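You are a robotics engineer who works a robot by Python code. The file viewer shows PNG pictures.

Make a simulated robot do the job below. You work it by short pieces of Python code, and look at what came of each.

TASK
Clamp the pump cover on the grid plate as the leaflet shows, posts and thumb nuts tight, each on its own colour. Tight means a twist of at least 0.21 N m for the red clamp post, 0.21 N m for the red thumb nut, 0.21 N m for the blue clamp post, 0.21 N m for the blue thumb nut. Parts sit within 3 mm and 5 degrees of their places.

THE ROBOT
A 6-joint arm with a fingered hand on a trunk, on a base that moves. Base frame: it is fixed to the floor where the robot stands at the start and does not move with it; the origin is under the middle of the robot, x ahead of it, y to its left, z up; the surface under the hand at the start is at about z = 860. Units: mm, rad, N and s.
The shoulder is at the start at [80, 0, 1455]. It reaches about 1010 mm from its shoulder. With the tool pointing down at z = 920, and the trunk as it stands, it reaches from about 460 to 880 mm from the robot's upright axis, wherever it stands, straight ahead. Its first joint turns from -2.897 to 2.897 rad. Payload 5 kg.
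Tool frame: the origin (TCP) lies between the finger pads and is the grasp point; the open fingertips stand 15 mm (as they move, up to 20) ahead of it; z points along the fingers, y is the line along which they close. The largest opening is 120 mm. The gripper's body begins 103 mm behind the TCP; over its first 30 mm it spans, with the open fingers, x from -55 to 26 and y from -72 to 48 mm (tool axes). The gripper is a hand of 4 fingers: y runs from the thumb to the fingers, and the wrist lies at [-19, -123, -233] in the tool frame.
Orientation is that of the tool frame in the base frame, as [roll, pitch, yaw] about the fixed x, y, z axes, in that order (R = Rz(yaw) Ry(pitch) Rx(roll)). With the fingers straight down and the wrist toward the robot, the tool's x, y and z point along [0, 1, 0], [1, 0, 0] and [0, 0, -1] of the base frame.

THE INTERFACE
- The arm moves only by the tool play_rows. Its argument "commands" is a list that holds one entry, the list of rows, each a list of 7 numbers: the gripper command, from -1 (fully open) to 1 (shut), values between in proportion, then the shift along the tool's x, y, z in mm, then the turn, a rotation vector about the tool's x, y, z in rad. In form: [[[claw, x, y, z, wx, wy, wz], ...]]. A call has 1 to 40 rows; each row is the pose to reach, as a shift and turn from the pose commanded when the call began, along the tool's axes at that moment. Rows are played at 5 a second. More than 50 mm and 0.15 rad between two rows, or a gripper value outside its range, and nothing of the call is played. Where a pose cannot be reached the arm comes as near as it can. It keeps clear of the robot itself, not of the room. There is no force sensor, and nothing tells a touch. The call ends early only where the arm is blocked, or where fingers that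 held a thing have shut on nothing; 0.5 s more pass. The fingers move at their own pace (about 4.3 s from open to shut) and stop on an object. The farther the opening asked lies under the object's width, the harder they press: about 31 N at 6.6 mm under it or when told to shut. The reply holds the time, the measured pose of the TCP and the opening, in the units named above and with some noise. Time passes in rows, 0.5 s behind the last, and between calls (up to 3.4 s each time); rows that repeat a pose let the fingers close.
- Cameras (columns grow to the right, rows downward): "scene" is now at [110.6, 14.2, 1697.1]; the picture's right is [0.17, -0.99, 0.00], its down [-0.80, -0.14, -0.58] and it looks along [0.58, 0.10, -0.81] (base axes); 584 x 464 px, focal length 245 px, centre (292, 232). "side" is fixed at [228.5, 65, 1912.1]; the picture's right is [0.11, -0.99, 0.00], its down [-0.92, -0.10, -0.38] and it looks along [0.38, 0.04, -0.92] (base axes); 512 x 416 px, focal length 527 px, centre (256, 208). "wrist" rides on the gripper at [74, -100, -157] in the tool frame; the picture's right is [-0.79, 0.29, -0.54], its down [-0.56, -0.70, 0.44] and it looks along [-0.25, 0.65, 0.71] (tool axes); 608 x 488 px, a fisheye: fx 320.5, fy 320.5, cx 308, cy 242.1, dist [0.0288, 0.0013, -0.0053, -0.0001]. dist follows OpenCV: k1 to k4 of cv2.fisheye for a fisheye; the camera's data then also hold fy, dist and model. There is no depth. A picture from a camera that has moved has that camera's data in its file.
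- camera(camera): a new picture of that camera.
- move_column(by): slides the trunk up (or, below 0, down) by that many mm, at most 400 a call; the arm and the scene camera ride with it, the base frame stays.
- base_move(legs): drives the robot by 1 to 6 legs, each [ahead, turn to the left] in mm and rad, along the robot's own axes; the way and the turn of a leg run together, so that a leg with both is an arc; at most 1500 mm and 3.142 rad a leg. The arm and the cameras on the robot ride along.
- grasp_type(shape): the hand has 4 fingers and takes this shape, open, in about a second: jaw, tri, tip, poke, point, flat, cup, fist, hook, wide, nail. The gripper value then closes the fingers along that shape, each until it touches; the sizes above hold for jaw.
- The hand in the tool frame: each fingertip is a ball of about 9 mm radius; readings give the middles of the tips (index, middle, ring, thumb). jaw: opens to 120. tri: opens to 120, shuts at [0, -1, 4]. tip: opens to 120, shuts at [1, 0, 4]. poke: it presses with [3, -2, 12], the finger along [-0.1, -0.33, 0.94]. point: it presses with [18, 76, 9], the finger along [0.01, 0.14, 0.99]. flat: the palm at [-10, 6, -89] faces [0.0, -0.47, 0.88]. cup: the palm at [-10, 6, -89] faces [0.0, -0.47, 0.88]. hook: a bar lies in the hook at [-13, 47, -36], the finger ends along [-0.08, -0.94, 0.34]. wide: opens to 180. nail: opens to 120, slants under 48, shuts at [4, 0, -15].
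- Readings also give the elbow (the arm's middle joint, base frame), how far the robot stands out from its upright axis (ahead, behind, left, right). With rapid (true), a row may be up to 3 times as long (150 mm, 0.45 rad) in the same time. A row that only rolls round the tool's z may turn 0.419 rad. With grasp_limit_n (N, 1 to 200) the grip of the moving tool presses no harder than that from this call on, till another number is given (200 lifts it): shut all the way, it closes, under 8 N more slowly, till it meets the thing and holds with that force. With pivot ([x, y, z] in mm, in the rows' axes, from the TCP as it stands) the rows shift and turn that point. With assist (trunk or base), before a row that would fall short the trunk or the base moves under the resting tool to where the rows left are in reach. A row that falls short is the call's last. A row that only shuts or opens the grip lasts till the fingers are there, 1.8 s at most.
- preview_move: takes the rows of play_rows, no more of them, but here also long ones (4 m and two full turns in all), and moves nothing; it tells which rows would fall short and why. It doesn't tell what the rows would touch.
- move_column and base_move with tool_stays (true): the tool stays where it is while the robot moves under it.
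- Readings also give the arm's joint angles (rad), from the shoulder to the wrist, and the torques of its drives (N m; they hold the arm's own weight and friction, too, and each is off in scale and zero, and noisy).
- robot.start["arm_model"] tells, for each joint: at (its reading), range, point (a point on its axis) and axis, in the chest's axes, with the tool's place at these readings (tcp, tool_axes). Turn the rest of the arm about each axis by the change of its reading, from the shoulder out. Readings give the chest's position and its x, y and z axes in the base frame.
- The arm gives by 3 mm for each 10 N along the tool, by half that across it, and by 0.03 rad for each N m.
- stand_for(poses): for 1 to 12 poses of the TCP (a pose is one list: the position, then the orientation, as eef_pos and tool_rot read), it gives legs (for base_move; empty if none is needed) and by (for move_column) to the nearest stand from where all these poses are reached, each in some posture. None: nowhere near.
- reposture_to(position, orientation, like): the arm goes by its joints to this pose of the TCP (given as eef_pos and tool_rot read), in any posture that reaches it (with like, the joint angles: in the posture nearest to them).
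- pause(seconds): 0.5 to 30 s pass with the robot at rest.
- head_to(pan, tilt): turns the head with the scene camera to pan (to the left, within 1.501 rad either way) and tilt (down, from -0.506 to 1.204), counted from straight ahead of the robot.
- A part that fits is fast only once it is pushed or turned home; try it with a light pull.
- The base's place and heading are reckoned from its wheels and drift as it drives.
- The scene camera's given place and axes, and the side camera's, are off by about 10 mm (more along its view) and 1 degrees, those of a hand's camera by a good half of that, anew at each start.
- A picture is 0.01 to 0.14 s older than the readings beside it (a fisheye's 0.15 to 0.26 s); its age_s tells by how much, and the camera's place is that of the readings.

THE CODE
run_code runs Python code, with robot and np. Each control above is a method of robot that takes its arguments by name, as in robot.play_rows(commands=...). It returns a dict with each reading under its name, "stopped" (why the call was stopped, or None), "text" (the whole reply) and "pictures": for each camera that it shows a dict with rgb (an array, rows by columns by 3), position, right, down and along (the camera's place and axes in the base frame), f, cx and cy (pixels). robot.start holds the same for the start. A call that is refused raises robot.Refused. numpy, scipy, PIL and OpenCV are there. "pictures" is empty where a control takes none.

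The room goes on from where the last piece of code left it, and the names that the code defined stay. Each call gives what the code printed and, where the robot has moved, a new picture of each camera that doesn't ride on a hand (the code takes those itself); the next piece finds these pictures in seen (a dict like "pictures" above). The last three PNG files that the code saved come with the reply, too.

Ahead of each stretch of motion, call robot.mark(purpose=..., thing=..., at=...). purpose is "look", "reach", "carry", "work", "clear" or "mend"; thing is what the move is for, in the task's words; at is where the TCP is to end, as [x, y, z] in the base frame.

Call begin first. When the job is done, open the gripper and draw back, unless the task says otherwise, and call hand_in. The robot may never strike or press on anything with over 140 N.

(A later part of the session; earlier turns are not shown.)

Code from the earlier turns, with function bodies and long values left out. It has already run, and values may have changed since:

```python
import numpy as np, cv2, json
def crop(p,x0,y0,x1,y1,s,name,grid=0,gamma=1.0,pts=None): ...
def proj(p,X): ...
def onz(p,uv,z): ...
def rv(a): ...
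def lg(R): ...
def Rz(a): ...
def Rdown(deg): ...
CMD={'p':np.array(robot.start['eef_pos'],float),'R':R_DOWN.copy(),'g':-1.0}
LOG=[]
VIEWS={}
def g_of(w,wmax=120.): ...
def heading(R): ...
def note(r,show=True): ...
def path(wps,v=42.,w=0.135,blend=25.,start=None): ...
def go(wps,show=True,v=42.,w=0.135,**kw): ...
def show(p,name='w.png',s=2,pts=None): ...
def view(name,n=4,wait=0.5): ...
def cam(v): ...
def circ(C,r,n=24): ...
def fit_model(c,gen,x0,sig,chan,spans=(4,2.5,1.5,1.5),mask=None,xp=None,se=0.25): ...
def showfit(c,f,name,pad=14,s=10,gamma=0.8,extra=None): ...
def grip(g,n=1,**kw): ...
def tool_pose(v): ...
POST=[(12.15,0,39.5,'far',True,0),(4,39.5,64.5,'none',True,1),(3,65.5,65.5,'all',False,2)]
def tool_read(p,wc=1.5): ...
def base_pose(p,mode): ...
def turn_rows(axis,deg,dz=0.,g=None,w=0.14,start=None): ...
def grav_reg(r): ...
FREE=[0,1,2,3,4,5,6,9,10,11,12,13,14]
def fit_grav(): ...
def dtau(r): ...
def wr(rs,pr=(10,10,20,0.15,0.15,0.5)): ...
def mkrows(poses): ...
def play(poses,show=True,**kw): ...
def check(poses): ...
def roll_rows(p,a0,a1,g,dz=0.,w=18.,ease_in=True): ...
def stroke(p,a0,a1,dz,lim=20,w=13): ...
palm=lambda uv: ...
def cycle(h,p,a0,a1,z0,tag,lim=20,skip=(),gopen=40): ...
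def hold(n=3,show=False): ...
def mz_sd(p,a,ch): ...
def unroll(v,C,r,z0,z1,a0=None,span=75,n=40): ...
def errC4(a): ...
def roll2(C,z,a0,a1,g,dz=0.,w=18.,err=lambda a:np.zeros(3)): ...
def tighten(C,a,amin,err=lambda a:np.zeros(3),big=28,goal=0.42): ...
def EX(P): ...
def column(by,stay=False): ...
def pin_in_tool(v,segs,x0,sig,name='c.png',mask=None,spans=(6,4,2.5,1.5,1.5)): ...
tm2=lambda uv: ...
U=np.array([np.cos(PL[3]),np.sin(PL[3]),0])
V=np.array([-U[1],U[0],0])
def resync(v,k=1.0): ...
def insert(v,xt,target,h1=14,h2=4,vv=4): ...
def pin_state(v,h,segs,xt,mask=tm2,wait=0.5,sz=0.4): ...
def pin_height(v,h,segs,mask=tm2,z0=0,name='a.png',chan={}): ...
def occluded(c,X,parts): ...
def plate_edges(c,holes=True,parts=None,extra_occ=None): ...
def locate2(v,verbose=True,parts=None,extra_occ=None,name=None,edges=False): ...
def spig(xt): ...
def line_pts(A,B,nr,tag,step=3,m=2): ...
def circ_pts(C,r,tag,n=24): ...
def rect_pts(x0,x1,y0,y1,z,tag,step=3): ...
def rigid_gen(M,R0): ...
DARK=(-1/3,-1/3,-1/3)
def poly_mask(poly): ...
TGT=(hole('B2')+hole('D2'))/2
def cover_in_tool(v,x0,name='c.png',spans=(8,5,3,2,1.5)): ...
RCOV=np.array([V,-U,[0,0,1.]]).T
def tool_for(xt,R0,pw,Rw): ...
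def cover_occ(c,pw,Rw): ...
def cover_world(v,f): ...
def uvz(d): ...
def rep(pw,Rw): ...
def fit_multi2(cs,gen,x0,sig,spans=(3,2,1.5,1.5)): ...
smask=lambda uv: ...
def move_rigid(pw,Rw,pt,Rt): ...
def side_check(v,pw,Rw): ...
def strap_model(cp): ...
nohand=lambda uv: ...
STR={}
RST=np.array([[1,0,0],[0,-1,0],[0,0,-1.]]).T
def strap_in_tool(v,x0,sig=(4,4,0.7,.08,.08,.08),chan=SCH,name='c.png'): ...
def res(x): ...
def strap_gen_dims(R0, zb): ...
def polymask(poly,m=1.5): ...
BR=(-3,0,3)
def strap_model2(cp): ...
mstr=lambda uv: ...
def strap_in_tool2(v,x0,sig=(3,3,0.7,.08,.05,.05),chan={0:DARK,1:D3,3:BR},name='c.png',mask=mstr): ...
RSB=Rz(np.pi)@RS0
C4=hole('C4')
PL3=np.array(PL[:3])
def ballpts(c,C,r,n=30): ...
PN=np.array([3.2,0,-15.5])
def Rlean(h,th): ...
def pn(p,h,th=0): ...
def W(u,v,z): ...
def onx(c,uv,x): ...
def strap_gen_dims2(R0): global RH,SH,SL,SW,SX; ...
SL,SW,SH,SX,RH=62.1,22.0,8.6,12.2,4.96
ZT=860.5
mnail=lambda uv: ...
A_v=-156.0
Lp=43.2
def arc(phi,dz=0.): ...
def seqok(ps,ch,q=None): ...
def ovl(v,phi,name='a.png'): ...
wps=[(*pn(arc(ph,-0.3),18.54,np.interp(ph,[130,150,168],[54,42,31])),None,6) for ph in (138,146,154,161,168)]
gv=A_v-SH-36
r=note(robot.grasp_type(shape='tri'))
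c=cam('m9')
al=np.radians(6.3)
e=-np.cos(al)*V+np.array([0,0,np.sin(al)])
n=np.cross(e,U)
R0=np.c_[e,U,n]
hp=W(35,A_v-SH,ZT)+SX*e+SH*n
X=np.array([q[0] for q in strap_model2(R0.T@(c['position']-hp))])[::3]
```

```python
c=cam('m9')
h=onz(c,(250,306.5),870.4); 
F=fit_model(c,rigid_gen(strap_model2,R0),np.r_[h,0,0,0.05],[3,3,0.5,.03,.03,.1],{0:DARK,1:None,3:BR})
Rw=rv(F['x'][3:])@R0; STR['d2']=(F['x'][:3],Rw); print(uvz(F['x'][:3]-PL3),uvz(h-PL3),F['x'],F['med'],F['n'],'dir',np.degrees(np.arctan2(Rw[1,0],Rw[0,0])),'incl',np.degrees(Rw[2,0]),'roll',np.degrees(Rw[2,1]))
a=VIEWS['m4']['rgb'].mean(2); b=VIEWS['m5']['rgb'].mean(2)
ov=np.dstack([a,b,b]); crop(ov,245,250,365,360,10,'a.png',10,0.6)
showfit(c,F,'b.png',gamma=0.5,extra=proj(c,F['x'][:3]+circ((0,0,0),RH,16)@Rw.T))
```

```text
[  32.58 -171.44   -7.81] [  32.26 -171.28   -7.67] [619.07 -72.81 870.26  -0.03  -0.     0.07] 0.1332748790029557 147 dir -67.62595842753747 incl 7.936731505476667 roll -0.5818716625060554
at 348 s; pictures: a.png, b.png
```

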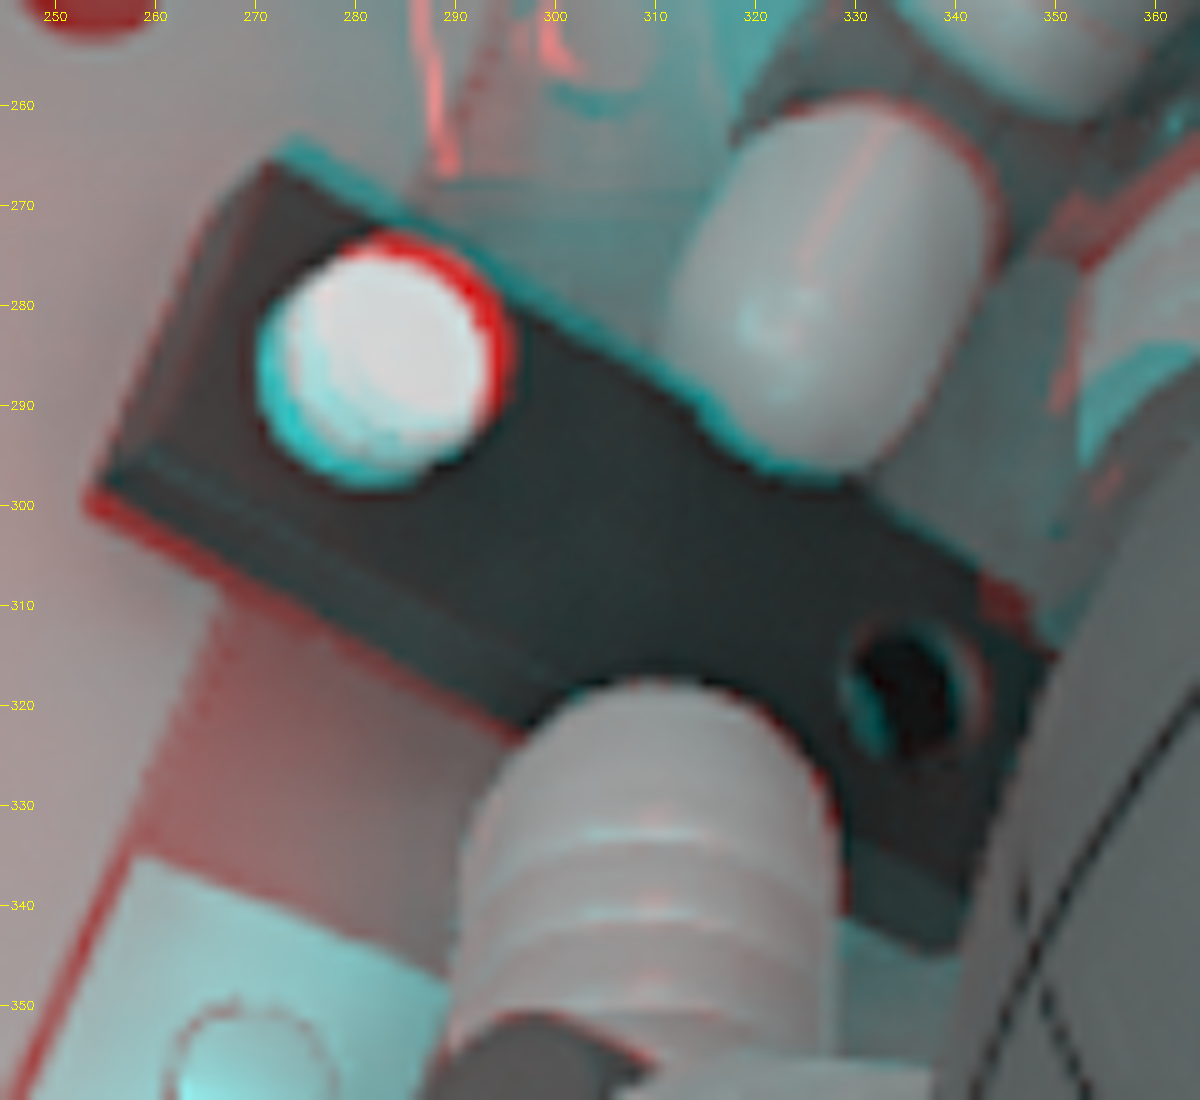

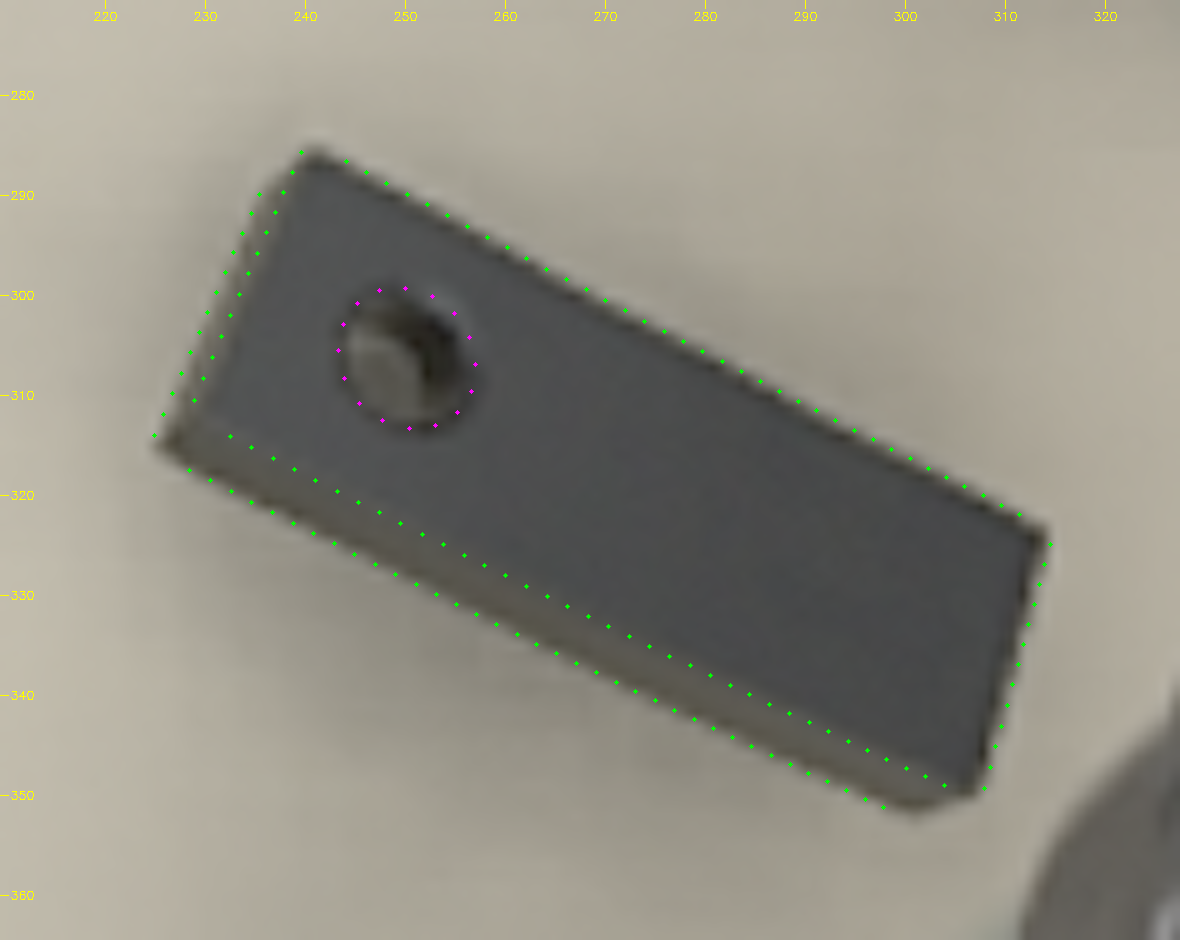

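```python
hp,Rw=STR['d2']; HD=np.degrees(np.arctan2(Rw[1,0],Rw[0,0]))+90
G=hp+18.2*Rw[:,0]+Rdown(HD)@np.array([0,1.2,0])-np.array([0,1.2,0]); print(G,HD,tool_pose('m9')[0]-CMD['p'])
def gog(wps,g,show=True,v=42.,w=0.135,**kw):
    ps=[(p,R,g) for p,R,_ in path(wps,v,w)]
    if not check(ps): raise RuntimeError('not in reach')
    return play(ps,show,**kw)
robot.mark(purpose='mend',thing='clamp strap',at=[float(G[0]),float(G[1]),875.5])
r=gog([(np.r_[G[:2],881],HD,None,1.7),(np.r_[G[:2],874.6],HD,None,2.5)],g_of(32),grasp_limit_n=8); print(wr(r),r['fingertips'])
if 1.5<wr(r)[2]<12:
    r=grip(1.0); print(wr(r),r['fingertips'])
view('n1',wait=0); locate2('n1',extra_occ=cover_occ(cam('n1'),TGT+[0,0,35],RCOV)); crop(cam('n1'),230,250,370,380,8,'a.png',10,0.55)
tp,tR=tool_pose('n1'); print(tp-CMD['p'],'expected in tool',tR.T@(hp-tp))
```

```text
[627.04 -90.23 872.78] 22.37404157246253 [-0.35  1.5  -0.35]
t=351.3 pos=[626.5 -90.1 875.1] err=[-0.54  0.13  0.5 ] head=22.7 rerr(mrad)=[-2.54 -1.7   5.7 ] gap=32.7 tau=[-1.63 12.07 10.76  1.15  1.17 -0.04] chest=[-0.8, -0.8, 1453.5] stop=None
[-1.16 -1.    2.72  0.09 -0.07  0.03] [[11.8, 24.8, 4.1], [-11.0, 25.4, 4.4], [-32.6, -8.1, -64.8], [-0.1, -25.9, 4.8]]
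t=353.0 pos=[626.3 -89.1 875.4] err=[-0.74  1.13  0.8 ] head=22.6 rerr(mrad)=[-3.38  0.32  3.7 ] gap=18.6 tau=[-1.07 11.87 10.64  1.17  1.31 -0.06] chest=[-1.0, -0.8, 1453.5] stop=None
[-1.52 -0.49  3.26 -0.02  0.01 -0.01] [[10.5, 18.0, 4.1], [-10.7, 16.5, 3.6], [-32.3, -7.3, -71.2], [0.2, -18.5, 2.0]]
n1 dv [-0.52  0.46 -0.11] [ 0.49 -0.38 -1.  ] 61 med 0.31
[-0.29  0.78  0.46] expected in tool [18.31 -0.71  4.8 ]
at 353 s; pictures: scene, side, a.png
```

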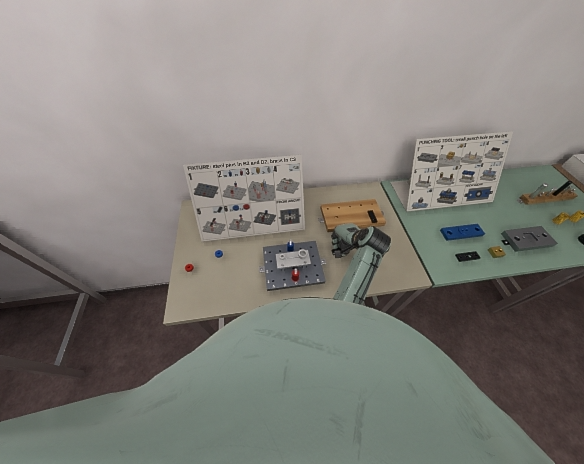

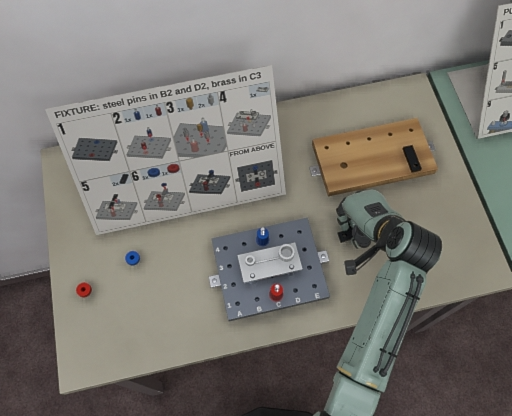

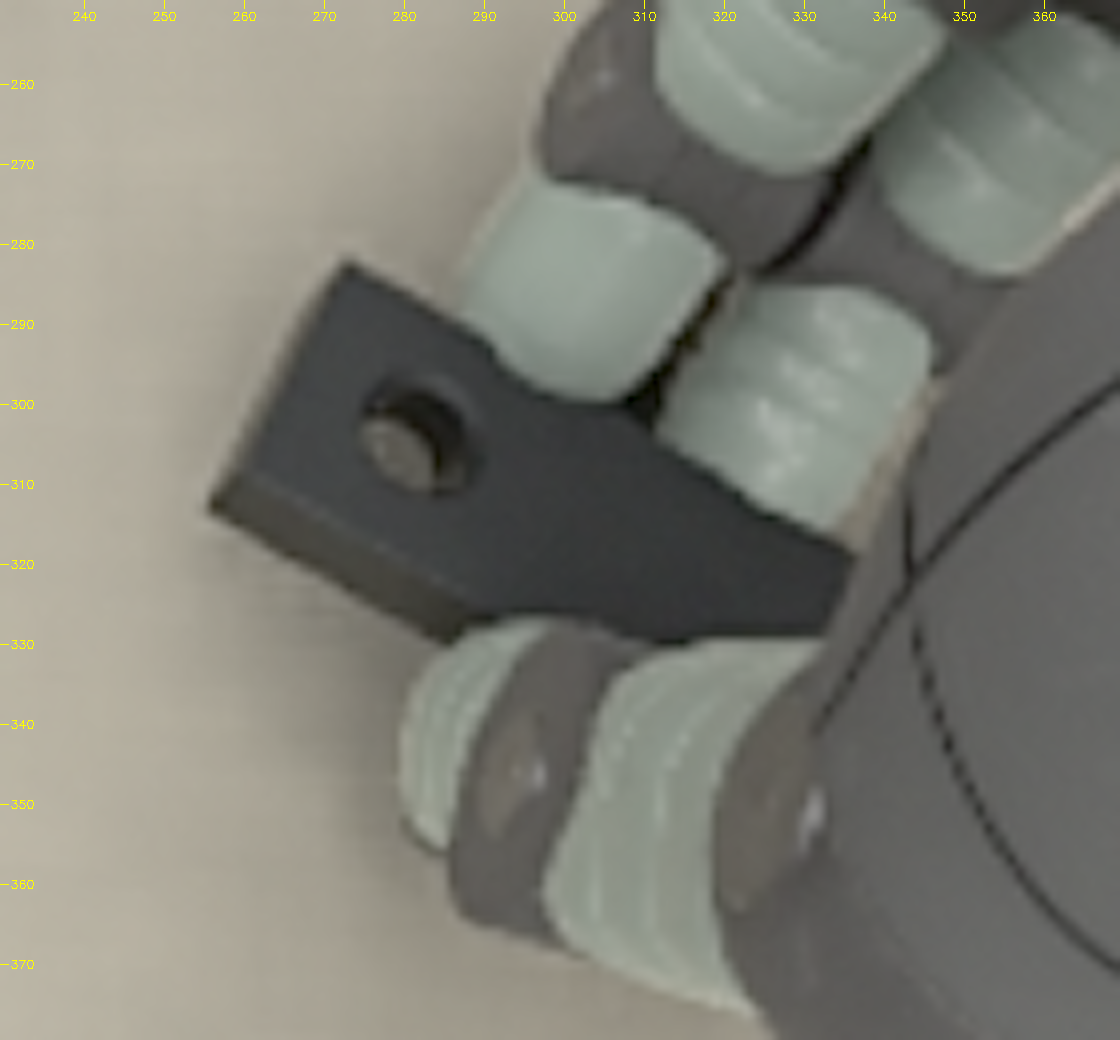

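```python
RST1=RST.copy(); RST2=np.diag([-1.,1,-1]); RST=RST2
ma2=polymask([(275,380),(278,343),(283,332),(290,327),(300,326),(310,329),(332,329),(340,305),(400,305),(400,380)],1)
mb2=polymask([(286,288),(293,298),(303,301),(313,305),(320,312),(330,317),(345,300),(320,270),(290,270)],1.5)
mstr2=lambda uv: ma2(uv)&mb2(uv)
fn1=strap_in_tool2('n1',[18.3,-0.7,4.8,0,np.radians(-7.9),0],(3,3,0.5,.02,.02,.05),chan={0:DARK,1:None,3:BR},mask=mstr2)
q0=np.array(LOG[-1]['joint angles'])
pt,Rt=tool_for(fn1['x'],RST,np.r_[C4[:2],944.7+SH+9],RSB); print(pt,heading(Rt),uvz(pt-PL3))
for ch in (1470,1480,1490,1500):
    p0=CMD['p']+[0,0,ch-1453.5]
    wps=[(W(38,-150,955),Rlean(-5,4),None),(W(42,-70,972),Rlean(-40,8),None),(pt,Rt,None),(pt-[0,0,35],Rt,None)]
    print(ch,seqok(path(wps,start=(p0,CMD['R'],1)),ch))
```

```text
n1 strap in tool [17.76 -0.02  4.53] [ 1.08 -9.19  2.62] sd [0.12 0.22 0.43] [0.41 0.36 0.24] 0.11 55 [(0, np.int64(30)), (1, np.int64(0)), (3, np.int64(25))]
[573.53  91.91 963.95] -68.93855497609863 [41.76 -0.79 85.88]
1470 (True, array([-0.45,  0.09,  1.61, -0.7 , -1.81, -0.67]), array([ 0.33,  0.21,  1.98,  0.4 , -1.32,  1.52]))
1480 (True, array([-0.45,  0.08,  1.61, -0.69, -1.79, -0.68]), array([ 0.33,  0.21,  1.96,  0.41, -1.31,  1.53]))
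1490 (True, array([-0.45,  0.07,  1.61, -0.69, -1.77, -0.68]), array([ 0.33,  0.21,  1.94,  0.41, -1.3 ,  1.55]))
1500 (True, array([-0.45,  0.06,  1.61, -0.69, -1.74, -0.68]), array([ 0.33,  0.21,  1.92,  0.41, -1.29,  1.57]))
at 353 s; pictures: c.png
```

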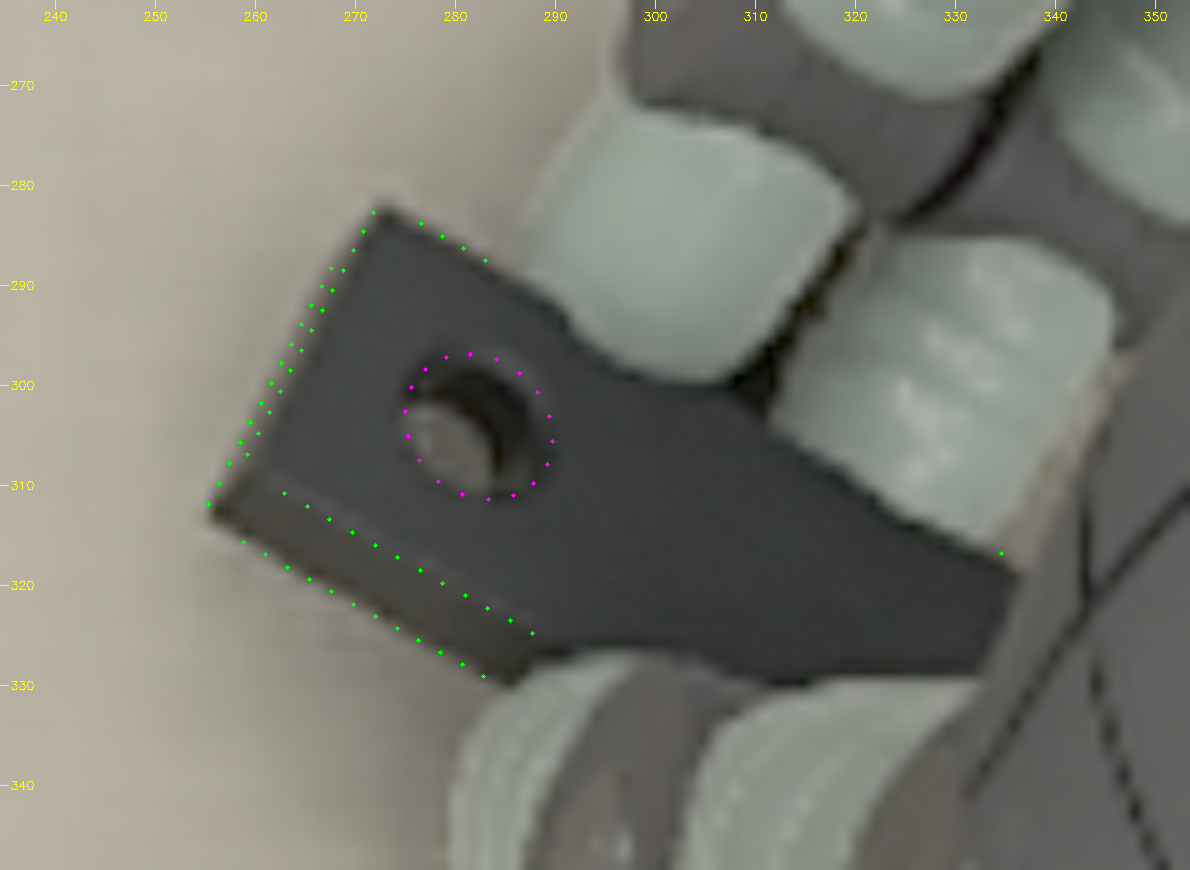

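```python
print(seqok([(pt,Rt),(pt-[0,0,35],Rt)],1453.5))
robot.mark(purpose='carry',thing='clamp strap',at=[float(pt[0]),float(pt[1]),929.0])
r=go([(CMD['p']+[0,0,8],None,None,8),(W(35,-180,903),Rlean(17,2),None,14)]); print(wr(r),r['fingertips'])
view('n2',wait=0)
fn2=strap_in_tool2('n2',fn1['x'],(2,2,0.7,.05,.05,.05),chan={0:DARK,1:None,3:BR},mask=mstr2,name=None)
def cmpv(v1,v2,name='a.png',box=(245,265,350,365)):
    a=VIEWS[v1]['rgb'].mean(2); b=VIEWS[v2]['rgb'].mean(2); crop(np.dstack([a,b,b]),*box,10,name,10,0.6)
cmpv('n1','n2')
```

```text
(True, array([-0.45,  0.18,  1.78, -0.72, -1.87,  1.42]), array([-0.45,  0.2 ,  1.85, -0.7 , -1.8 ,  1.48]))
t=354.4 pos=[624.2 -79.4 901.7] err=[ 0.11  0.76 -1.3 ] head=17.1 rerr(mrad)=[-2.58  1.92  2.59] gap=18.6 tau=[-0.99 12.92 11.98  1.21  1.28  0.  ] chest=[-0.5, -0.9, 1453.5] stop=None
[ 0.49 -0.38 -0.84  0.05 -0.03  0.06] [[10.5, 18.0, 4.1], [-10.7, 16.5, 3.6], [-32.8, -5.2, -78.1], [0.2, -18.5, 2.0]]
n2 strap in tool [17.93 -0.29  3.88] [ 1.29 -8.3   2.42] sd [0.15 0.27 0.54] [0.45 0.4  0.25] 0.2 55 [(0, np.int64(30)), (1, np.int64(0)), (3, np.int64(25))]
at 354 s; pictures: scene, side, a.png
```

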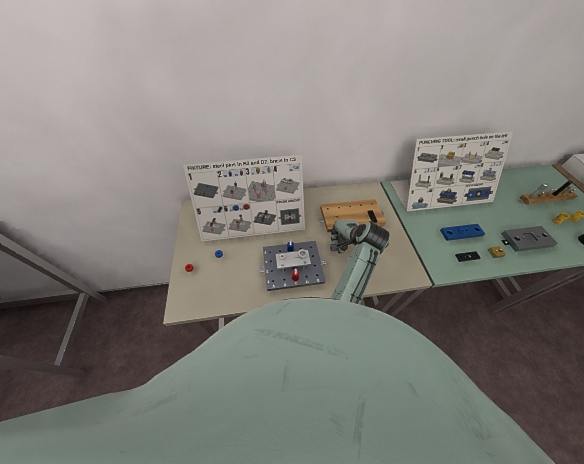

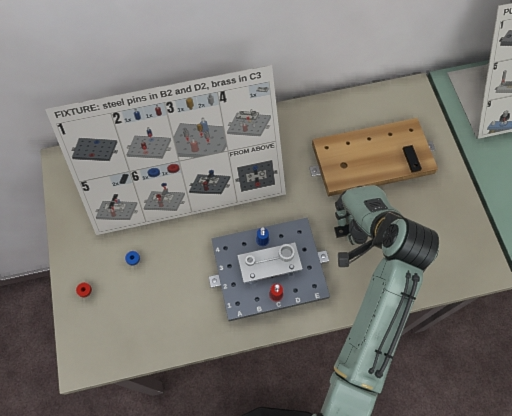

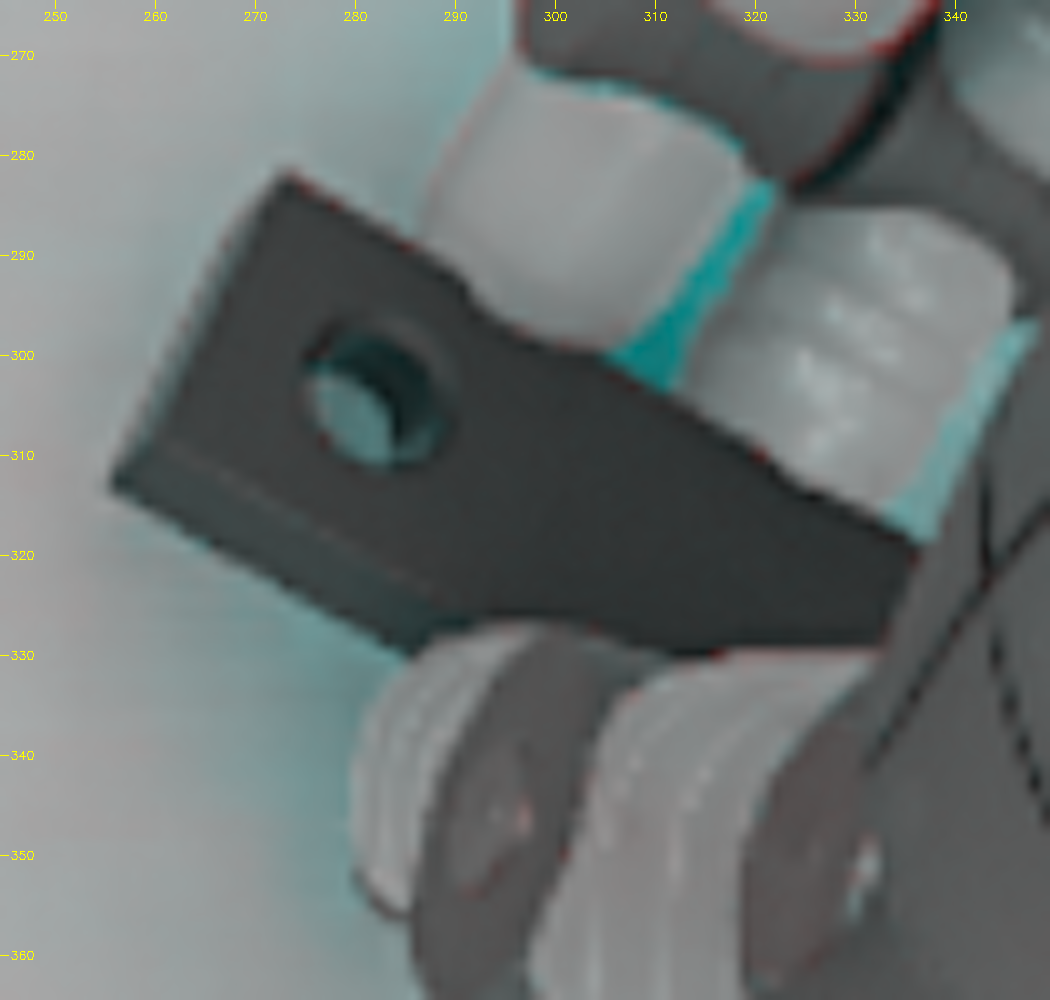

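```python
XS=np.r_[17.8,-0.05,4.5,np.radians([1.0,-8.3,2.5])]
pt,Rt=tool_for(XS,RST,np.r_[C4[:2],944.7+SH+9],RSB)
r=go([(W(36,-150,945),Rlean(-3,4),None),(W(40,-75,968),Rlean(-35,7),None),(W(42,-20,967),Rlean(-59,8),None),(pt,Rt,None,14)]); print(wr(r),r['fingertips'])
view('n3'); locate2('n3',extra_occ=cover_occ(cam('n3'),TGT+[0,0,35],RCOV),name='w.png')
fn3=strap_in_tool2('n3',XS,(2,2,0.5,.02,.02,.03),chan={0:DARK,1:None,3:None},mask=mstr2,name=None)
tp,tR=tool_pose('n3'); print(tp-CMD['p'],'hole-C4',uvz(tp+tR@XS[:3]-C4),np.degrees(lg(tR@rv(XS[3:])@RST@RSB.T)))
cmpv('n2','n3'); c=cam('n3')
crop(c,225,265,350,385,9,'b.png',10,0.6,pts=np.vstack([proj(c,circ(np.r_[C4[:2],918.7],12.5,24)),proj(c,circ(np.r_[C4[:2],944.7],3.3,8)),proj(c,circ(np.r_[C4[:2],918.7],4,8))])); print(POST)
```

```text
t=357.5 pos=[573.3  92.7 964.8] err=[-0.22  0.79  0.61] head=-69.2 rerr(mrad)=[-5.34  0.54 -2.42] gap=16.7 tau=[-0.31 11.81 10.6  -0.79  0.86 -0.14] chest=[-0.9, -1.0, 1453.5] stop=None
[-0.19  0.46 -0.45 -0.06 -0.06 -0.08] [[11.0, 16.6, 3.5], [-10.7, 16.5, 3.6], [-32.8, -5.2, -78.1], [-0.5, -20.0, 4.4]]
t=358.0 pos=[573.8  92.7 964.8] err=[0.28 0.79 0.61] head=-69.1 rerr(mrad)=[-6.06  2.4  -1.41] gap=16.7 tau=[-0.38 11.36 10.79 -0.68  0.99 -0.09] chest=[-0.7, -0.8, 1453.5] stop=None
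n3 dv [-0.67 -0.13 -0.97] [-0.19  0.31 -0.55] 95 med 0.37
n3 strap in tool [17.21 -0.96  4.18] [ 0.23 -8.83  2.48] sd [0.16 0.21 0.42] [1.01 0.7  0.4 ] 0.12 29 [(0, np.int64(29)), (1, np.int64(0)), (3, np.int64(0))]
[-0.29  0.15 -0.9 ] hole-C4 [-0.23  0.21 83.27] [-0.22  0.11 -0.07]
[(12.15, 0, 39.5, 'far', True, 0), (4, 39.5, 64.5, 'none', True, 1), (3, 65.5, 65.5, 'all', False, 2)]
at 358 s; pictures: scene, side, w.png, a.png, b.png
```

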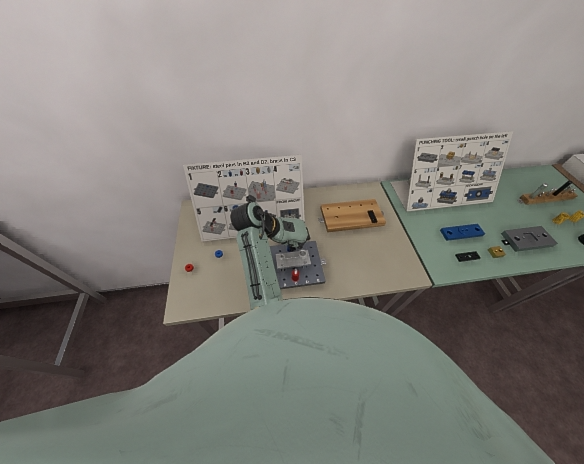

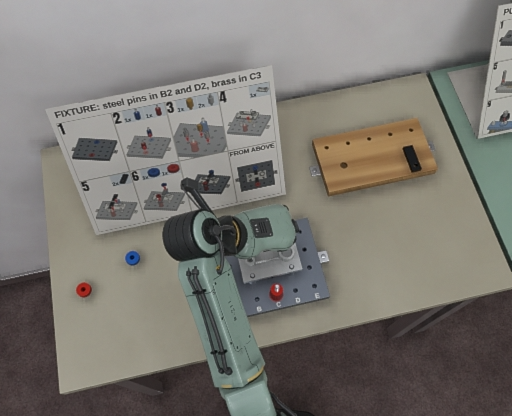

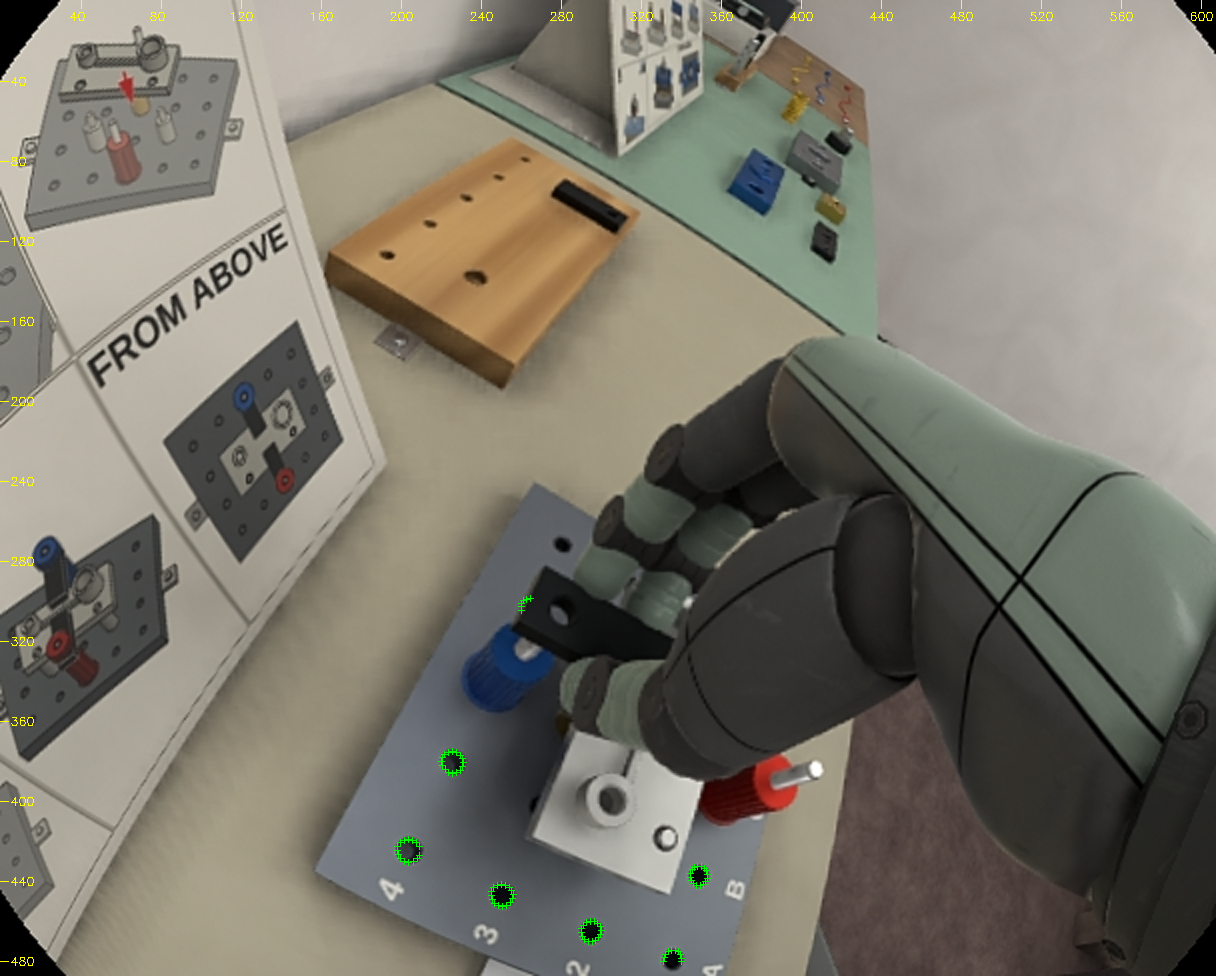

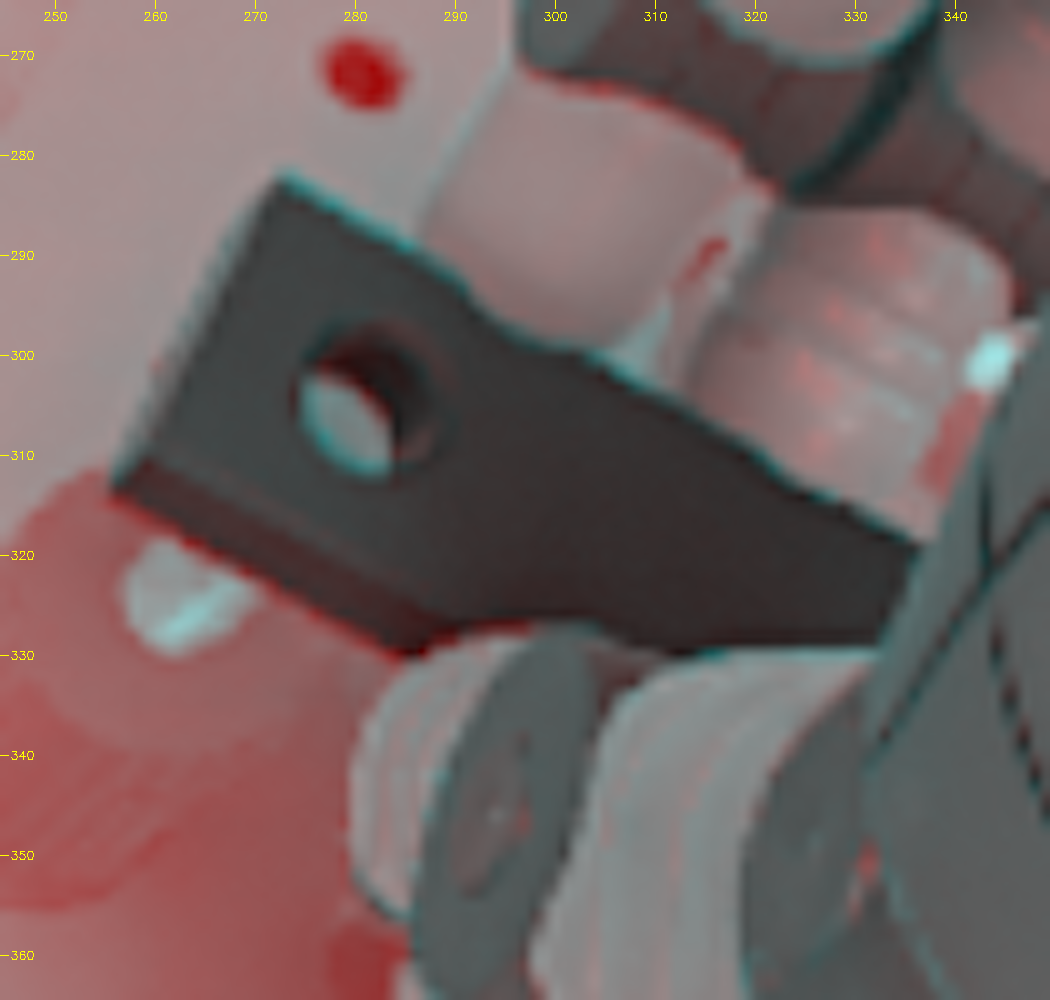

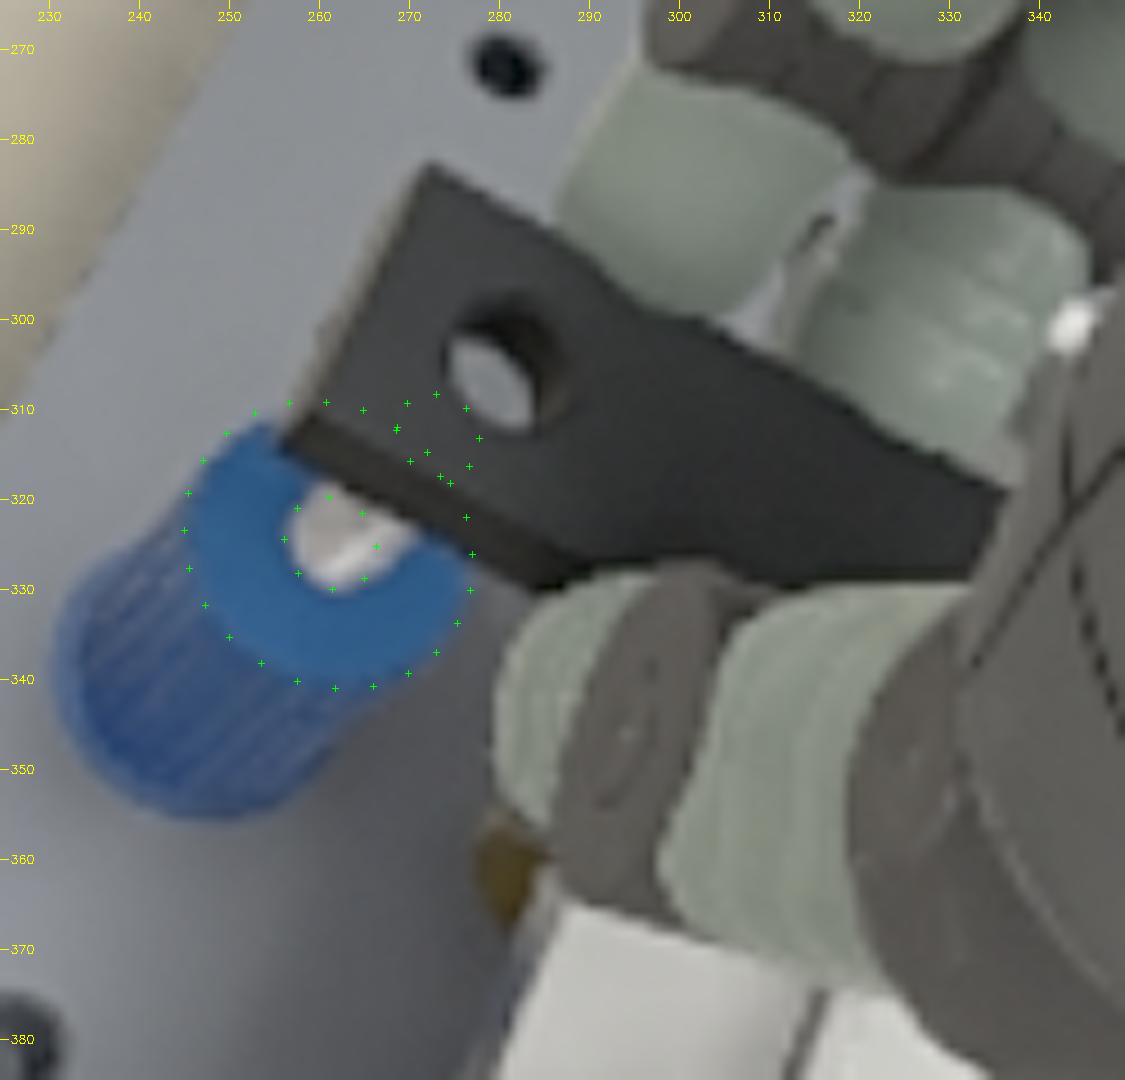

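```python
XS=np.r_[17.7,-0.55,4.5,np.radians([1.0,-8.3,2.5])]
hp=tp+tR@XS[:3]; d=np.r_[(C4-hp)[:2],0]; zb=hp[2]-SH; print(uvz(d),zb)
p1=CMD['p']+d
r=go([(p1-[0,0,5],None,None,4),(p1-[0,0,zb-939.5],None,None,3)]); w_=wr(r); print(w_,r['fingertips'])
if w_[2]<2.5:
    r=go([(p1-[0,0,zb-921.5],None,None,6),(p1-[0,0,zb-918.2],None,None,2.5)]); w_=wr(r); print(w_,r['fingertips'])
view('n4',wait=0); locate2('n4',extra_occ=cover_occ(cam('n4'),TGT+[0,0,35],RCOV),name='w.png'); cmpv('n3','n4')
tp,tR=tool_pose('n4'); print(tp-CMD['p'],'hole-C4',uvz(tp+tR@XS[:3]-C4),np.degrees(lg(tR@rv(XS[3:])@RST@RSB.T)))
```

```text
[ 0.35 -0.7   0.  ] 952.714533496878
t=359.5 pos=[574.   92.5 951.5] err=[-0.07  1.15  0.52] head=-69.1 rerr(mrad)=[-6.06  2.4  -1.41] gap=16.7 tau=[-0.78 10.9  10.51 -0.73  0.95 -0.01] chest=[-0.6, -0.7, 1453.5] stop=None
[-0.54 -0.08  0.8  -0.    0.08  0.02] [[11.5, 17.1, 4.6], [-10.7, 16.5, 3.6], [-32.8, -5.2, -78.1], [-0.5, -20.0, 4.4]]
t=360.8 pos=[573.2  91.8 930.7] err=[-0.87  0.45  1.02] head=-69.1 rerr(mrad)=[-5.34  0.54 -1.42] gap=16.4 tau=[-0.59 10.38  9.86 -0.35  0.65 -0.07] chest=[-1.5, -0.2, 1453.6] stop=None
[-0.46 -0.38  2.61 -0.07 -0.04  0.05] [[11.5, 17.1, 4.6], [-10.7, 16.5, 3.6], [-32.8, -5.2, -78.1], [0.1, -18.9, 4.2]]
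n4 dv [-0.52 -0.34  0.16] [-0.07  0.2  -0.71] 79 med 0.38
[-0.77  0.    0.71] hole-C4 [-0.5   0.02 50.38] [-0.18  0.01 -0.05]
at 361 s; pictures: scene, side, w.png, a.png
```

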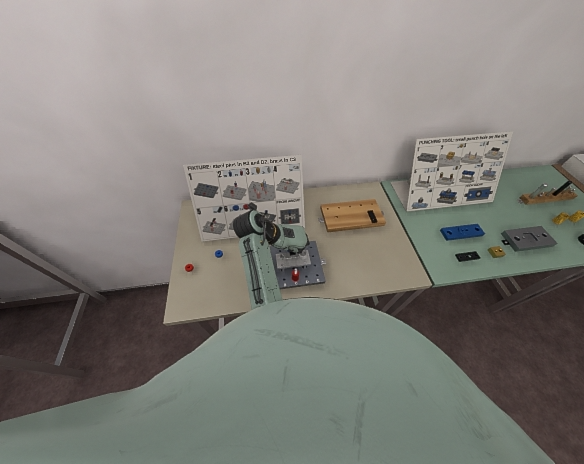

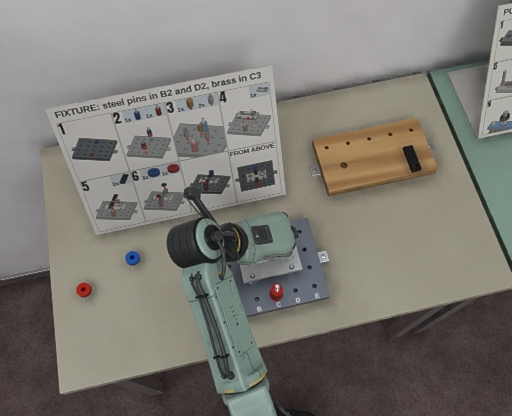

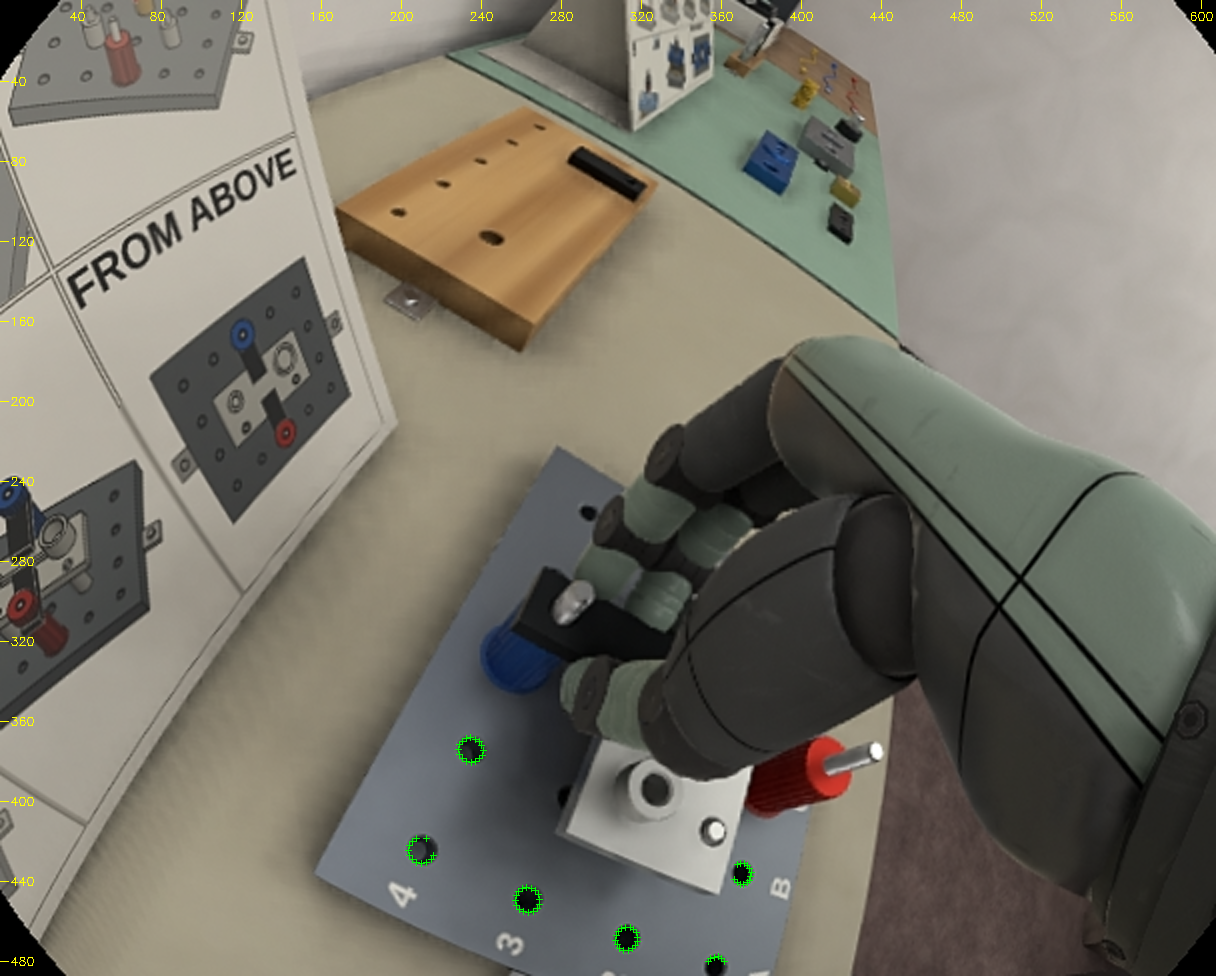

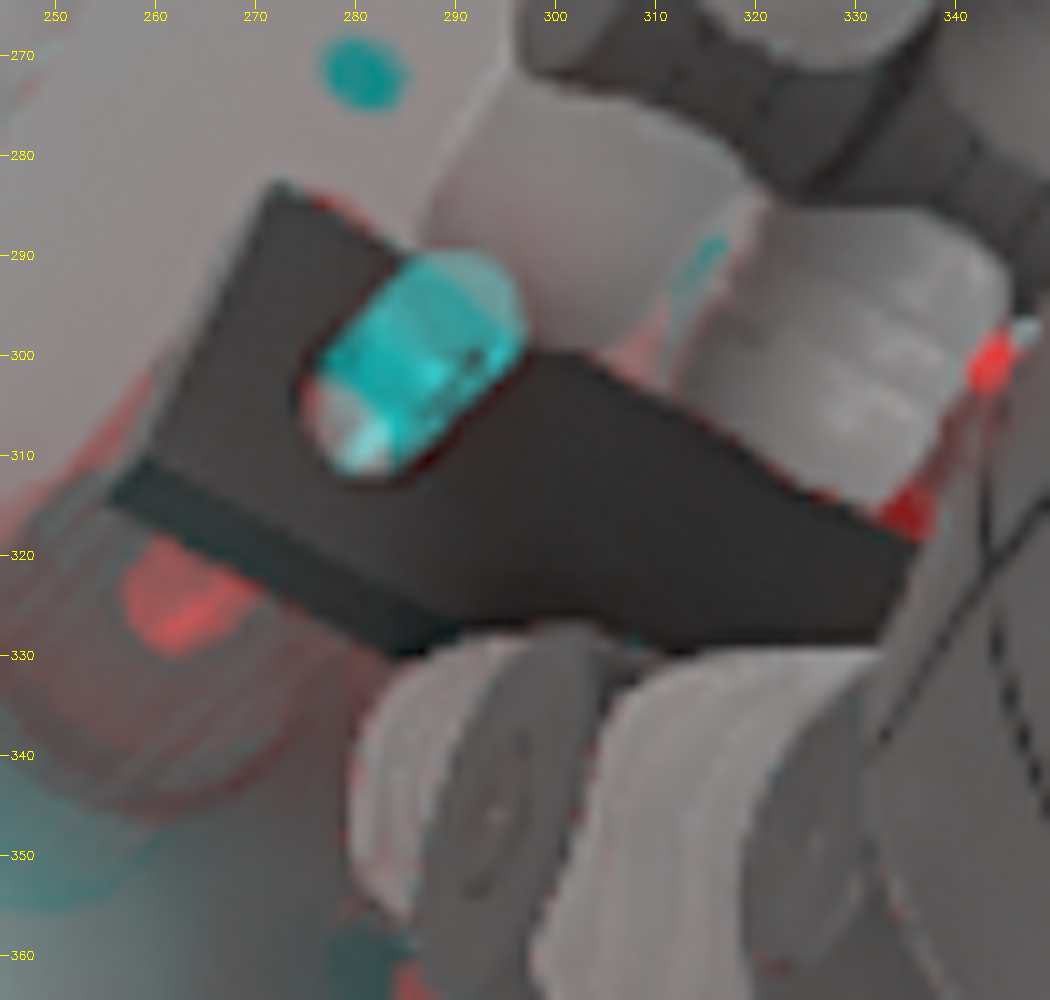

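```python
p0=CMD['p'].copy(); pe=p0+[0,0,42]+6*U-4*V
robot.mark(purpose='clear',thing='clamp strap',at=[float(a) for a in pe])
r=grip(g_of(26)); print(wr(r),r['fingertips'])
r=go([(p0+[0,0,3]+2.5*U+1.0*V,None,None,3),(p0+[0,0,18]+4*U+1.0*V,None,None,8),(pe,Rlean(-71.5,4),g_of(33),14)]); print(wr(r),r['fingertips']); FREE.append(len(LOG)-1)
view('n5'); locate2('n5',extra_occ=cover_occ(cam('n5'),TGT+[0,0,35],RCOV),name='w.png'); c=cam('n5')
hp=np.r_[C4[:2],927.3]; X=np.array([q[0] for q in strap_model2(RSB.T@(c['position']-hp))])[::3]
crop(c,215,265,350,385,9,'a.png',10,0.55,pts=proj(c,hp+X@RSB.T))
```

```text
t=362.3 pos=[573.5  92.3 928.6] err=[-0.57  0.95 -1.08] head=-69.1 rerr(mrad)=[-6.06  2.4  -1.41] gap=24.2 tau=[-0.63 11.25 10.65 -0.78  0.82 -0.11] chest=[-0.1, 0.5, 1451.9] stop=None
[-0.39  0.11  0.28 -0.01 -0.01 -0.05] [[11.3, 21.5, 5.3], [-10.7, 22.3, 4.6], [-32.8, -6.9, -71.3], [-0.5, -23.4, 4.0]]
t=364.2 pos=[581.3  90.7 972.3] err=[0.27 1.23 0.62] head=-71.4 rerr(mrad)=[-1.76  0.27  1.  ] gap=30.4 tau=[-1.45 12.92 10.18 -0.69  0.68 -0.02] chest=[-0.0, 0.5, 1451.9] stop=None
[ 0.21 -1.01 -0.23  0.12  0.01  0.09] [[10.9, 25.3, 5.0], [-12.5, 25.6, 5.2], [-33.1, -8.2, -66.1], [0.4, -27.8, 4.4]]
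t=364.7 pos=[581.3  91.  972.3] err=[0.27 1.53 0.62] head=-71.4 rerr(mrad)=[-1.76  0.27  1.  ] gap=30.4 tau=[-0.79 12.4  10.64 -0.67  0.79 -0.07] chest=[-0.0, 0.5, 1451.9] stop=None
n5 dv [-0.73 -0.66 -1.22] [-0.41 -0.28 -0.89] 120 med 0.22
at 365 s; pictures: scene, side, w.png, a.png
```

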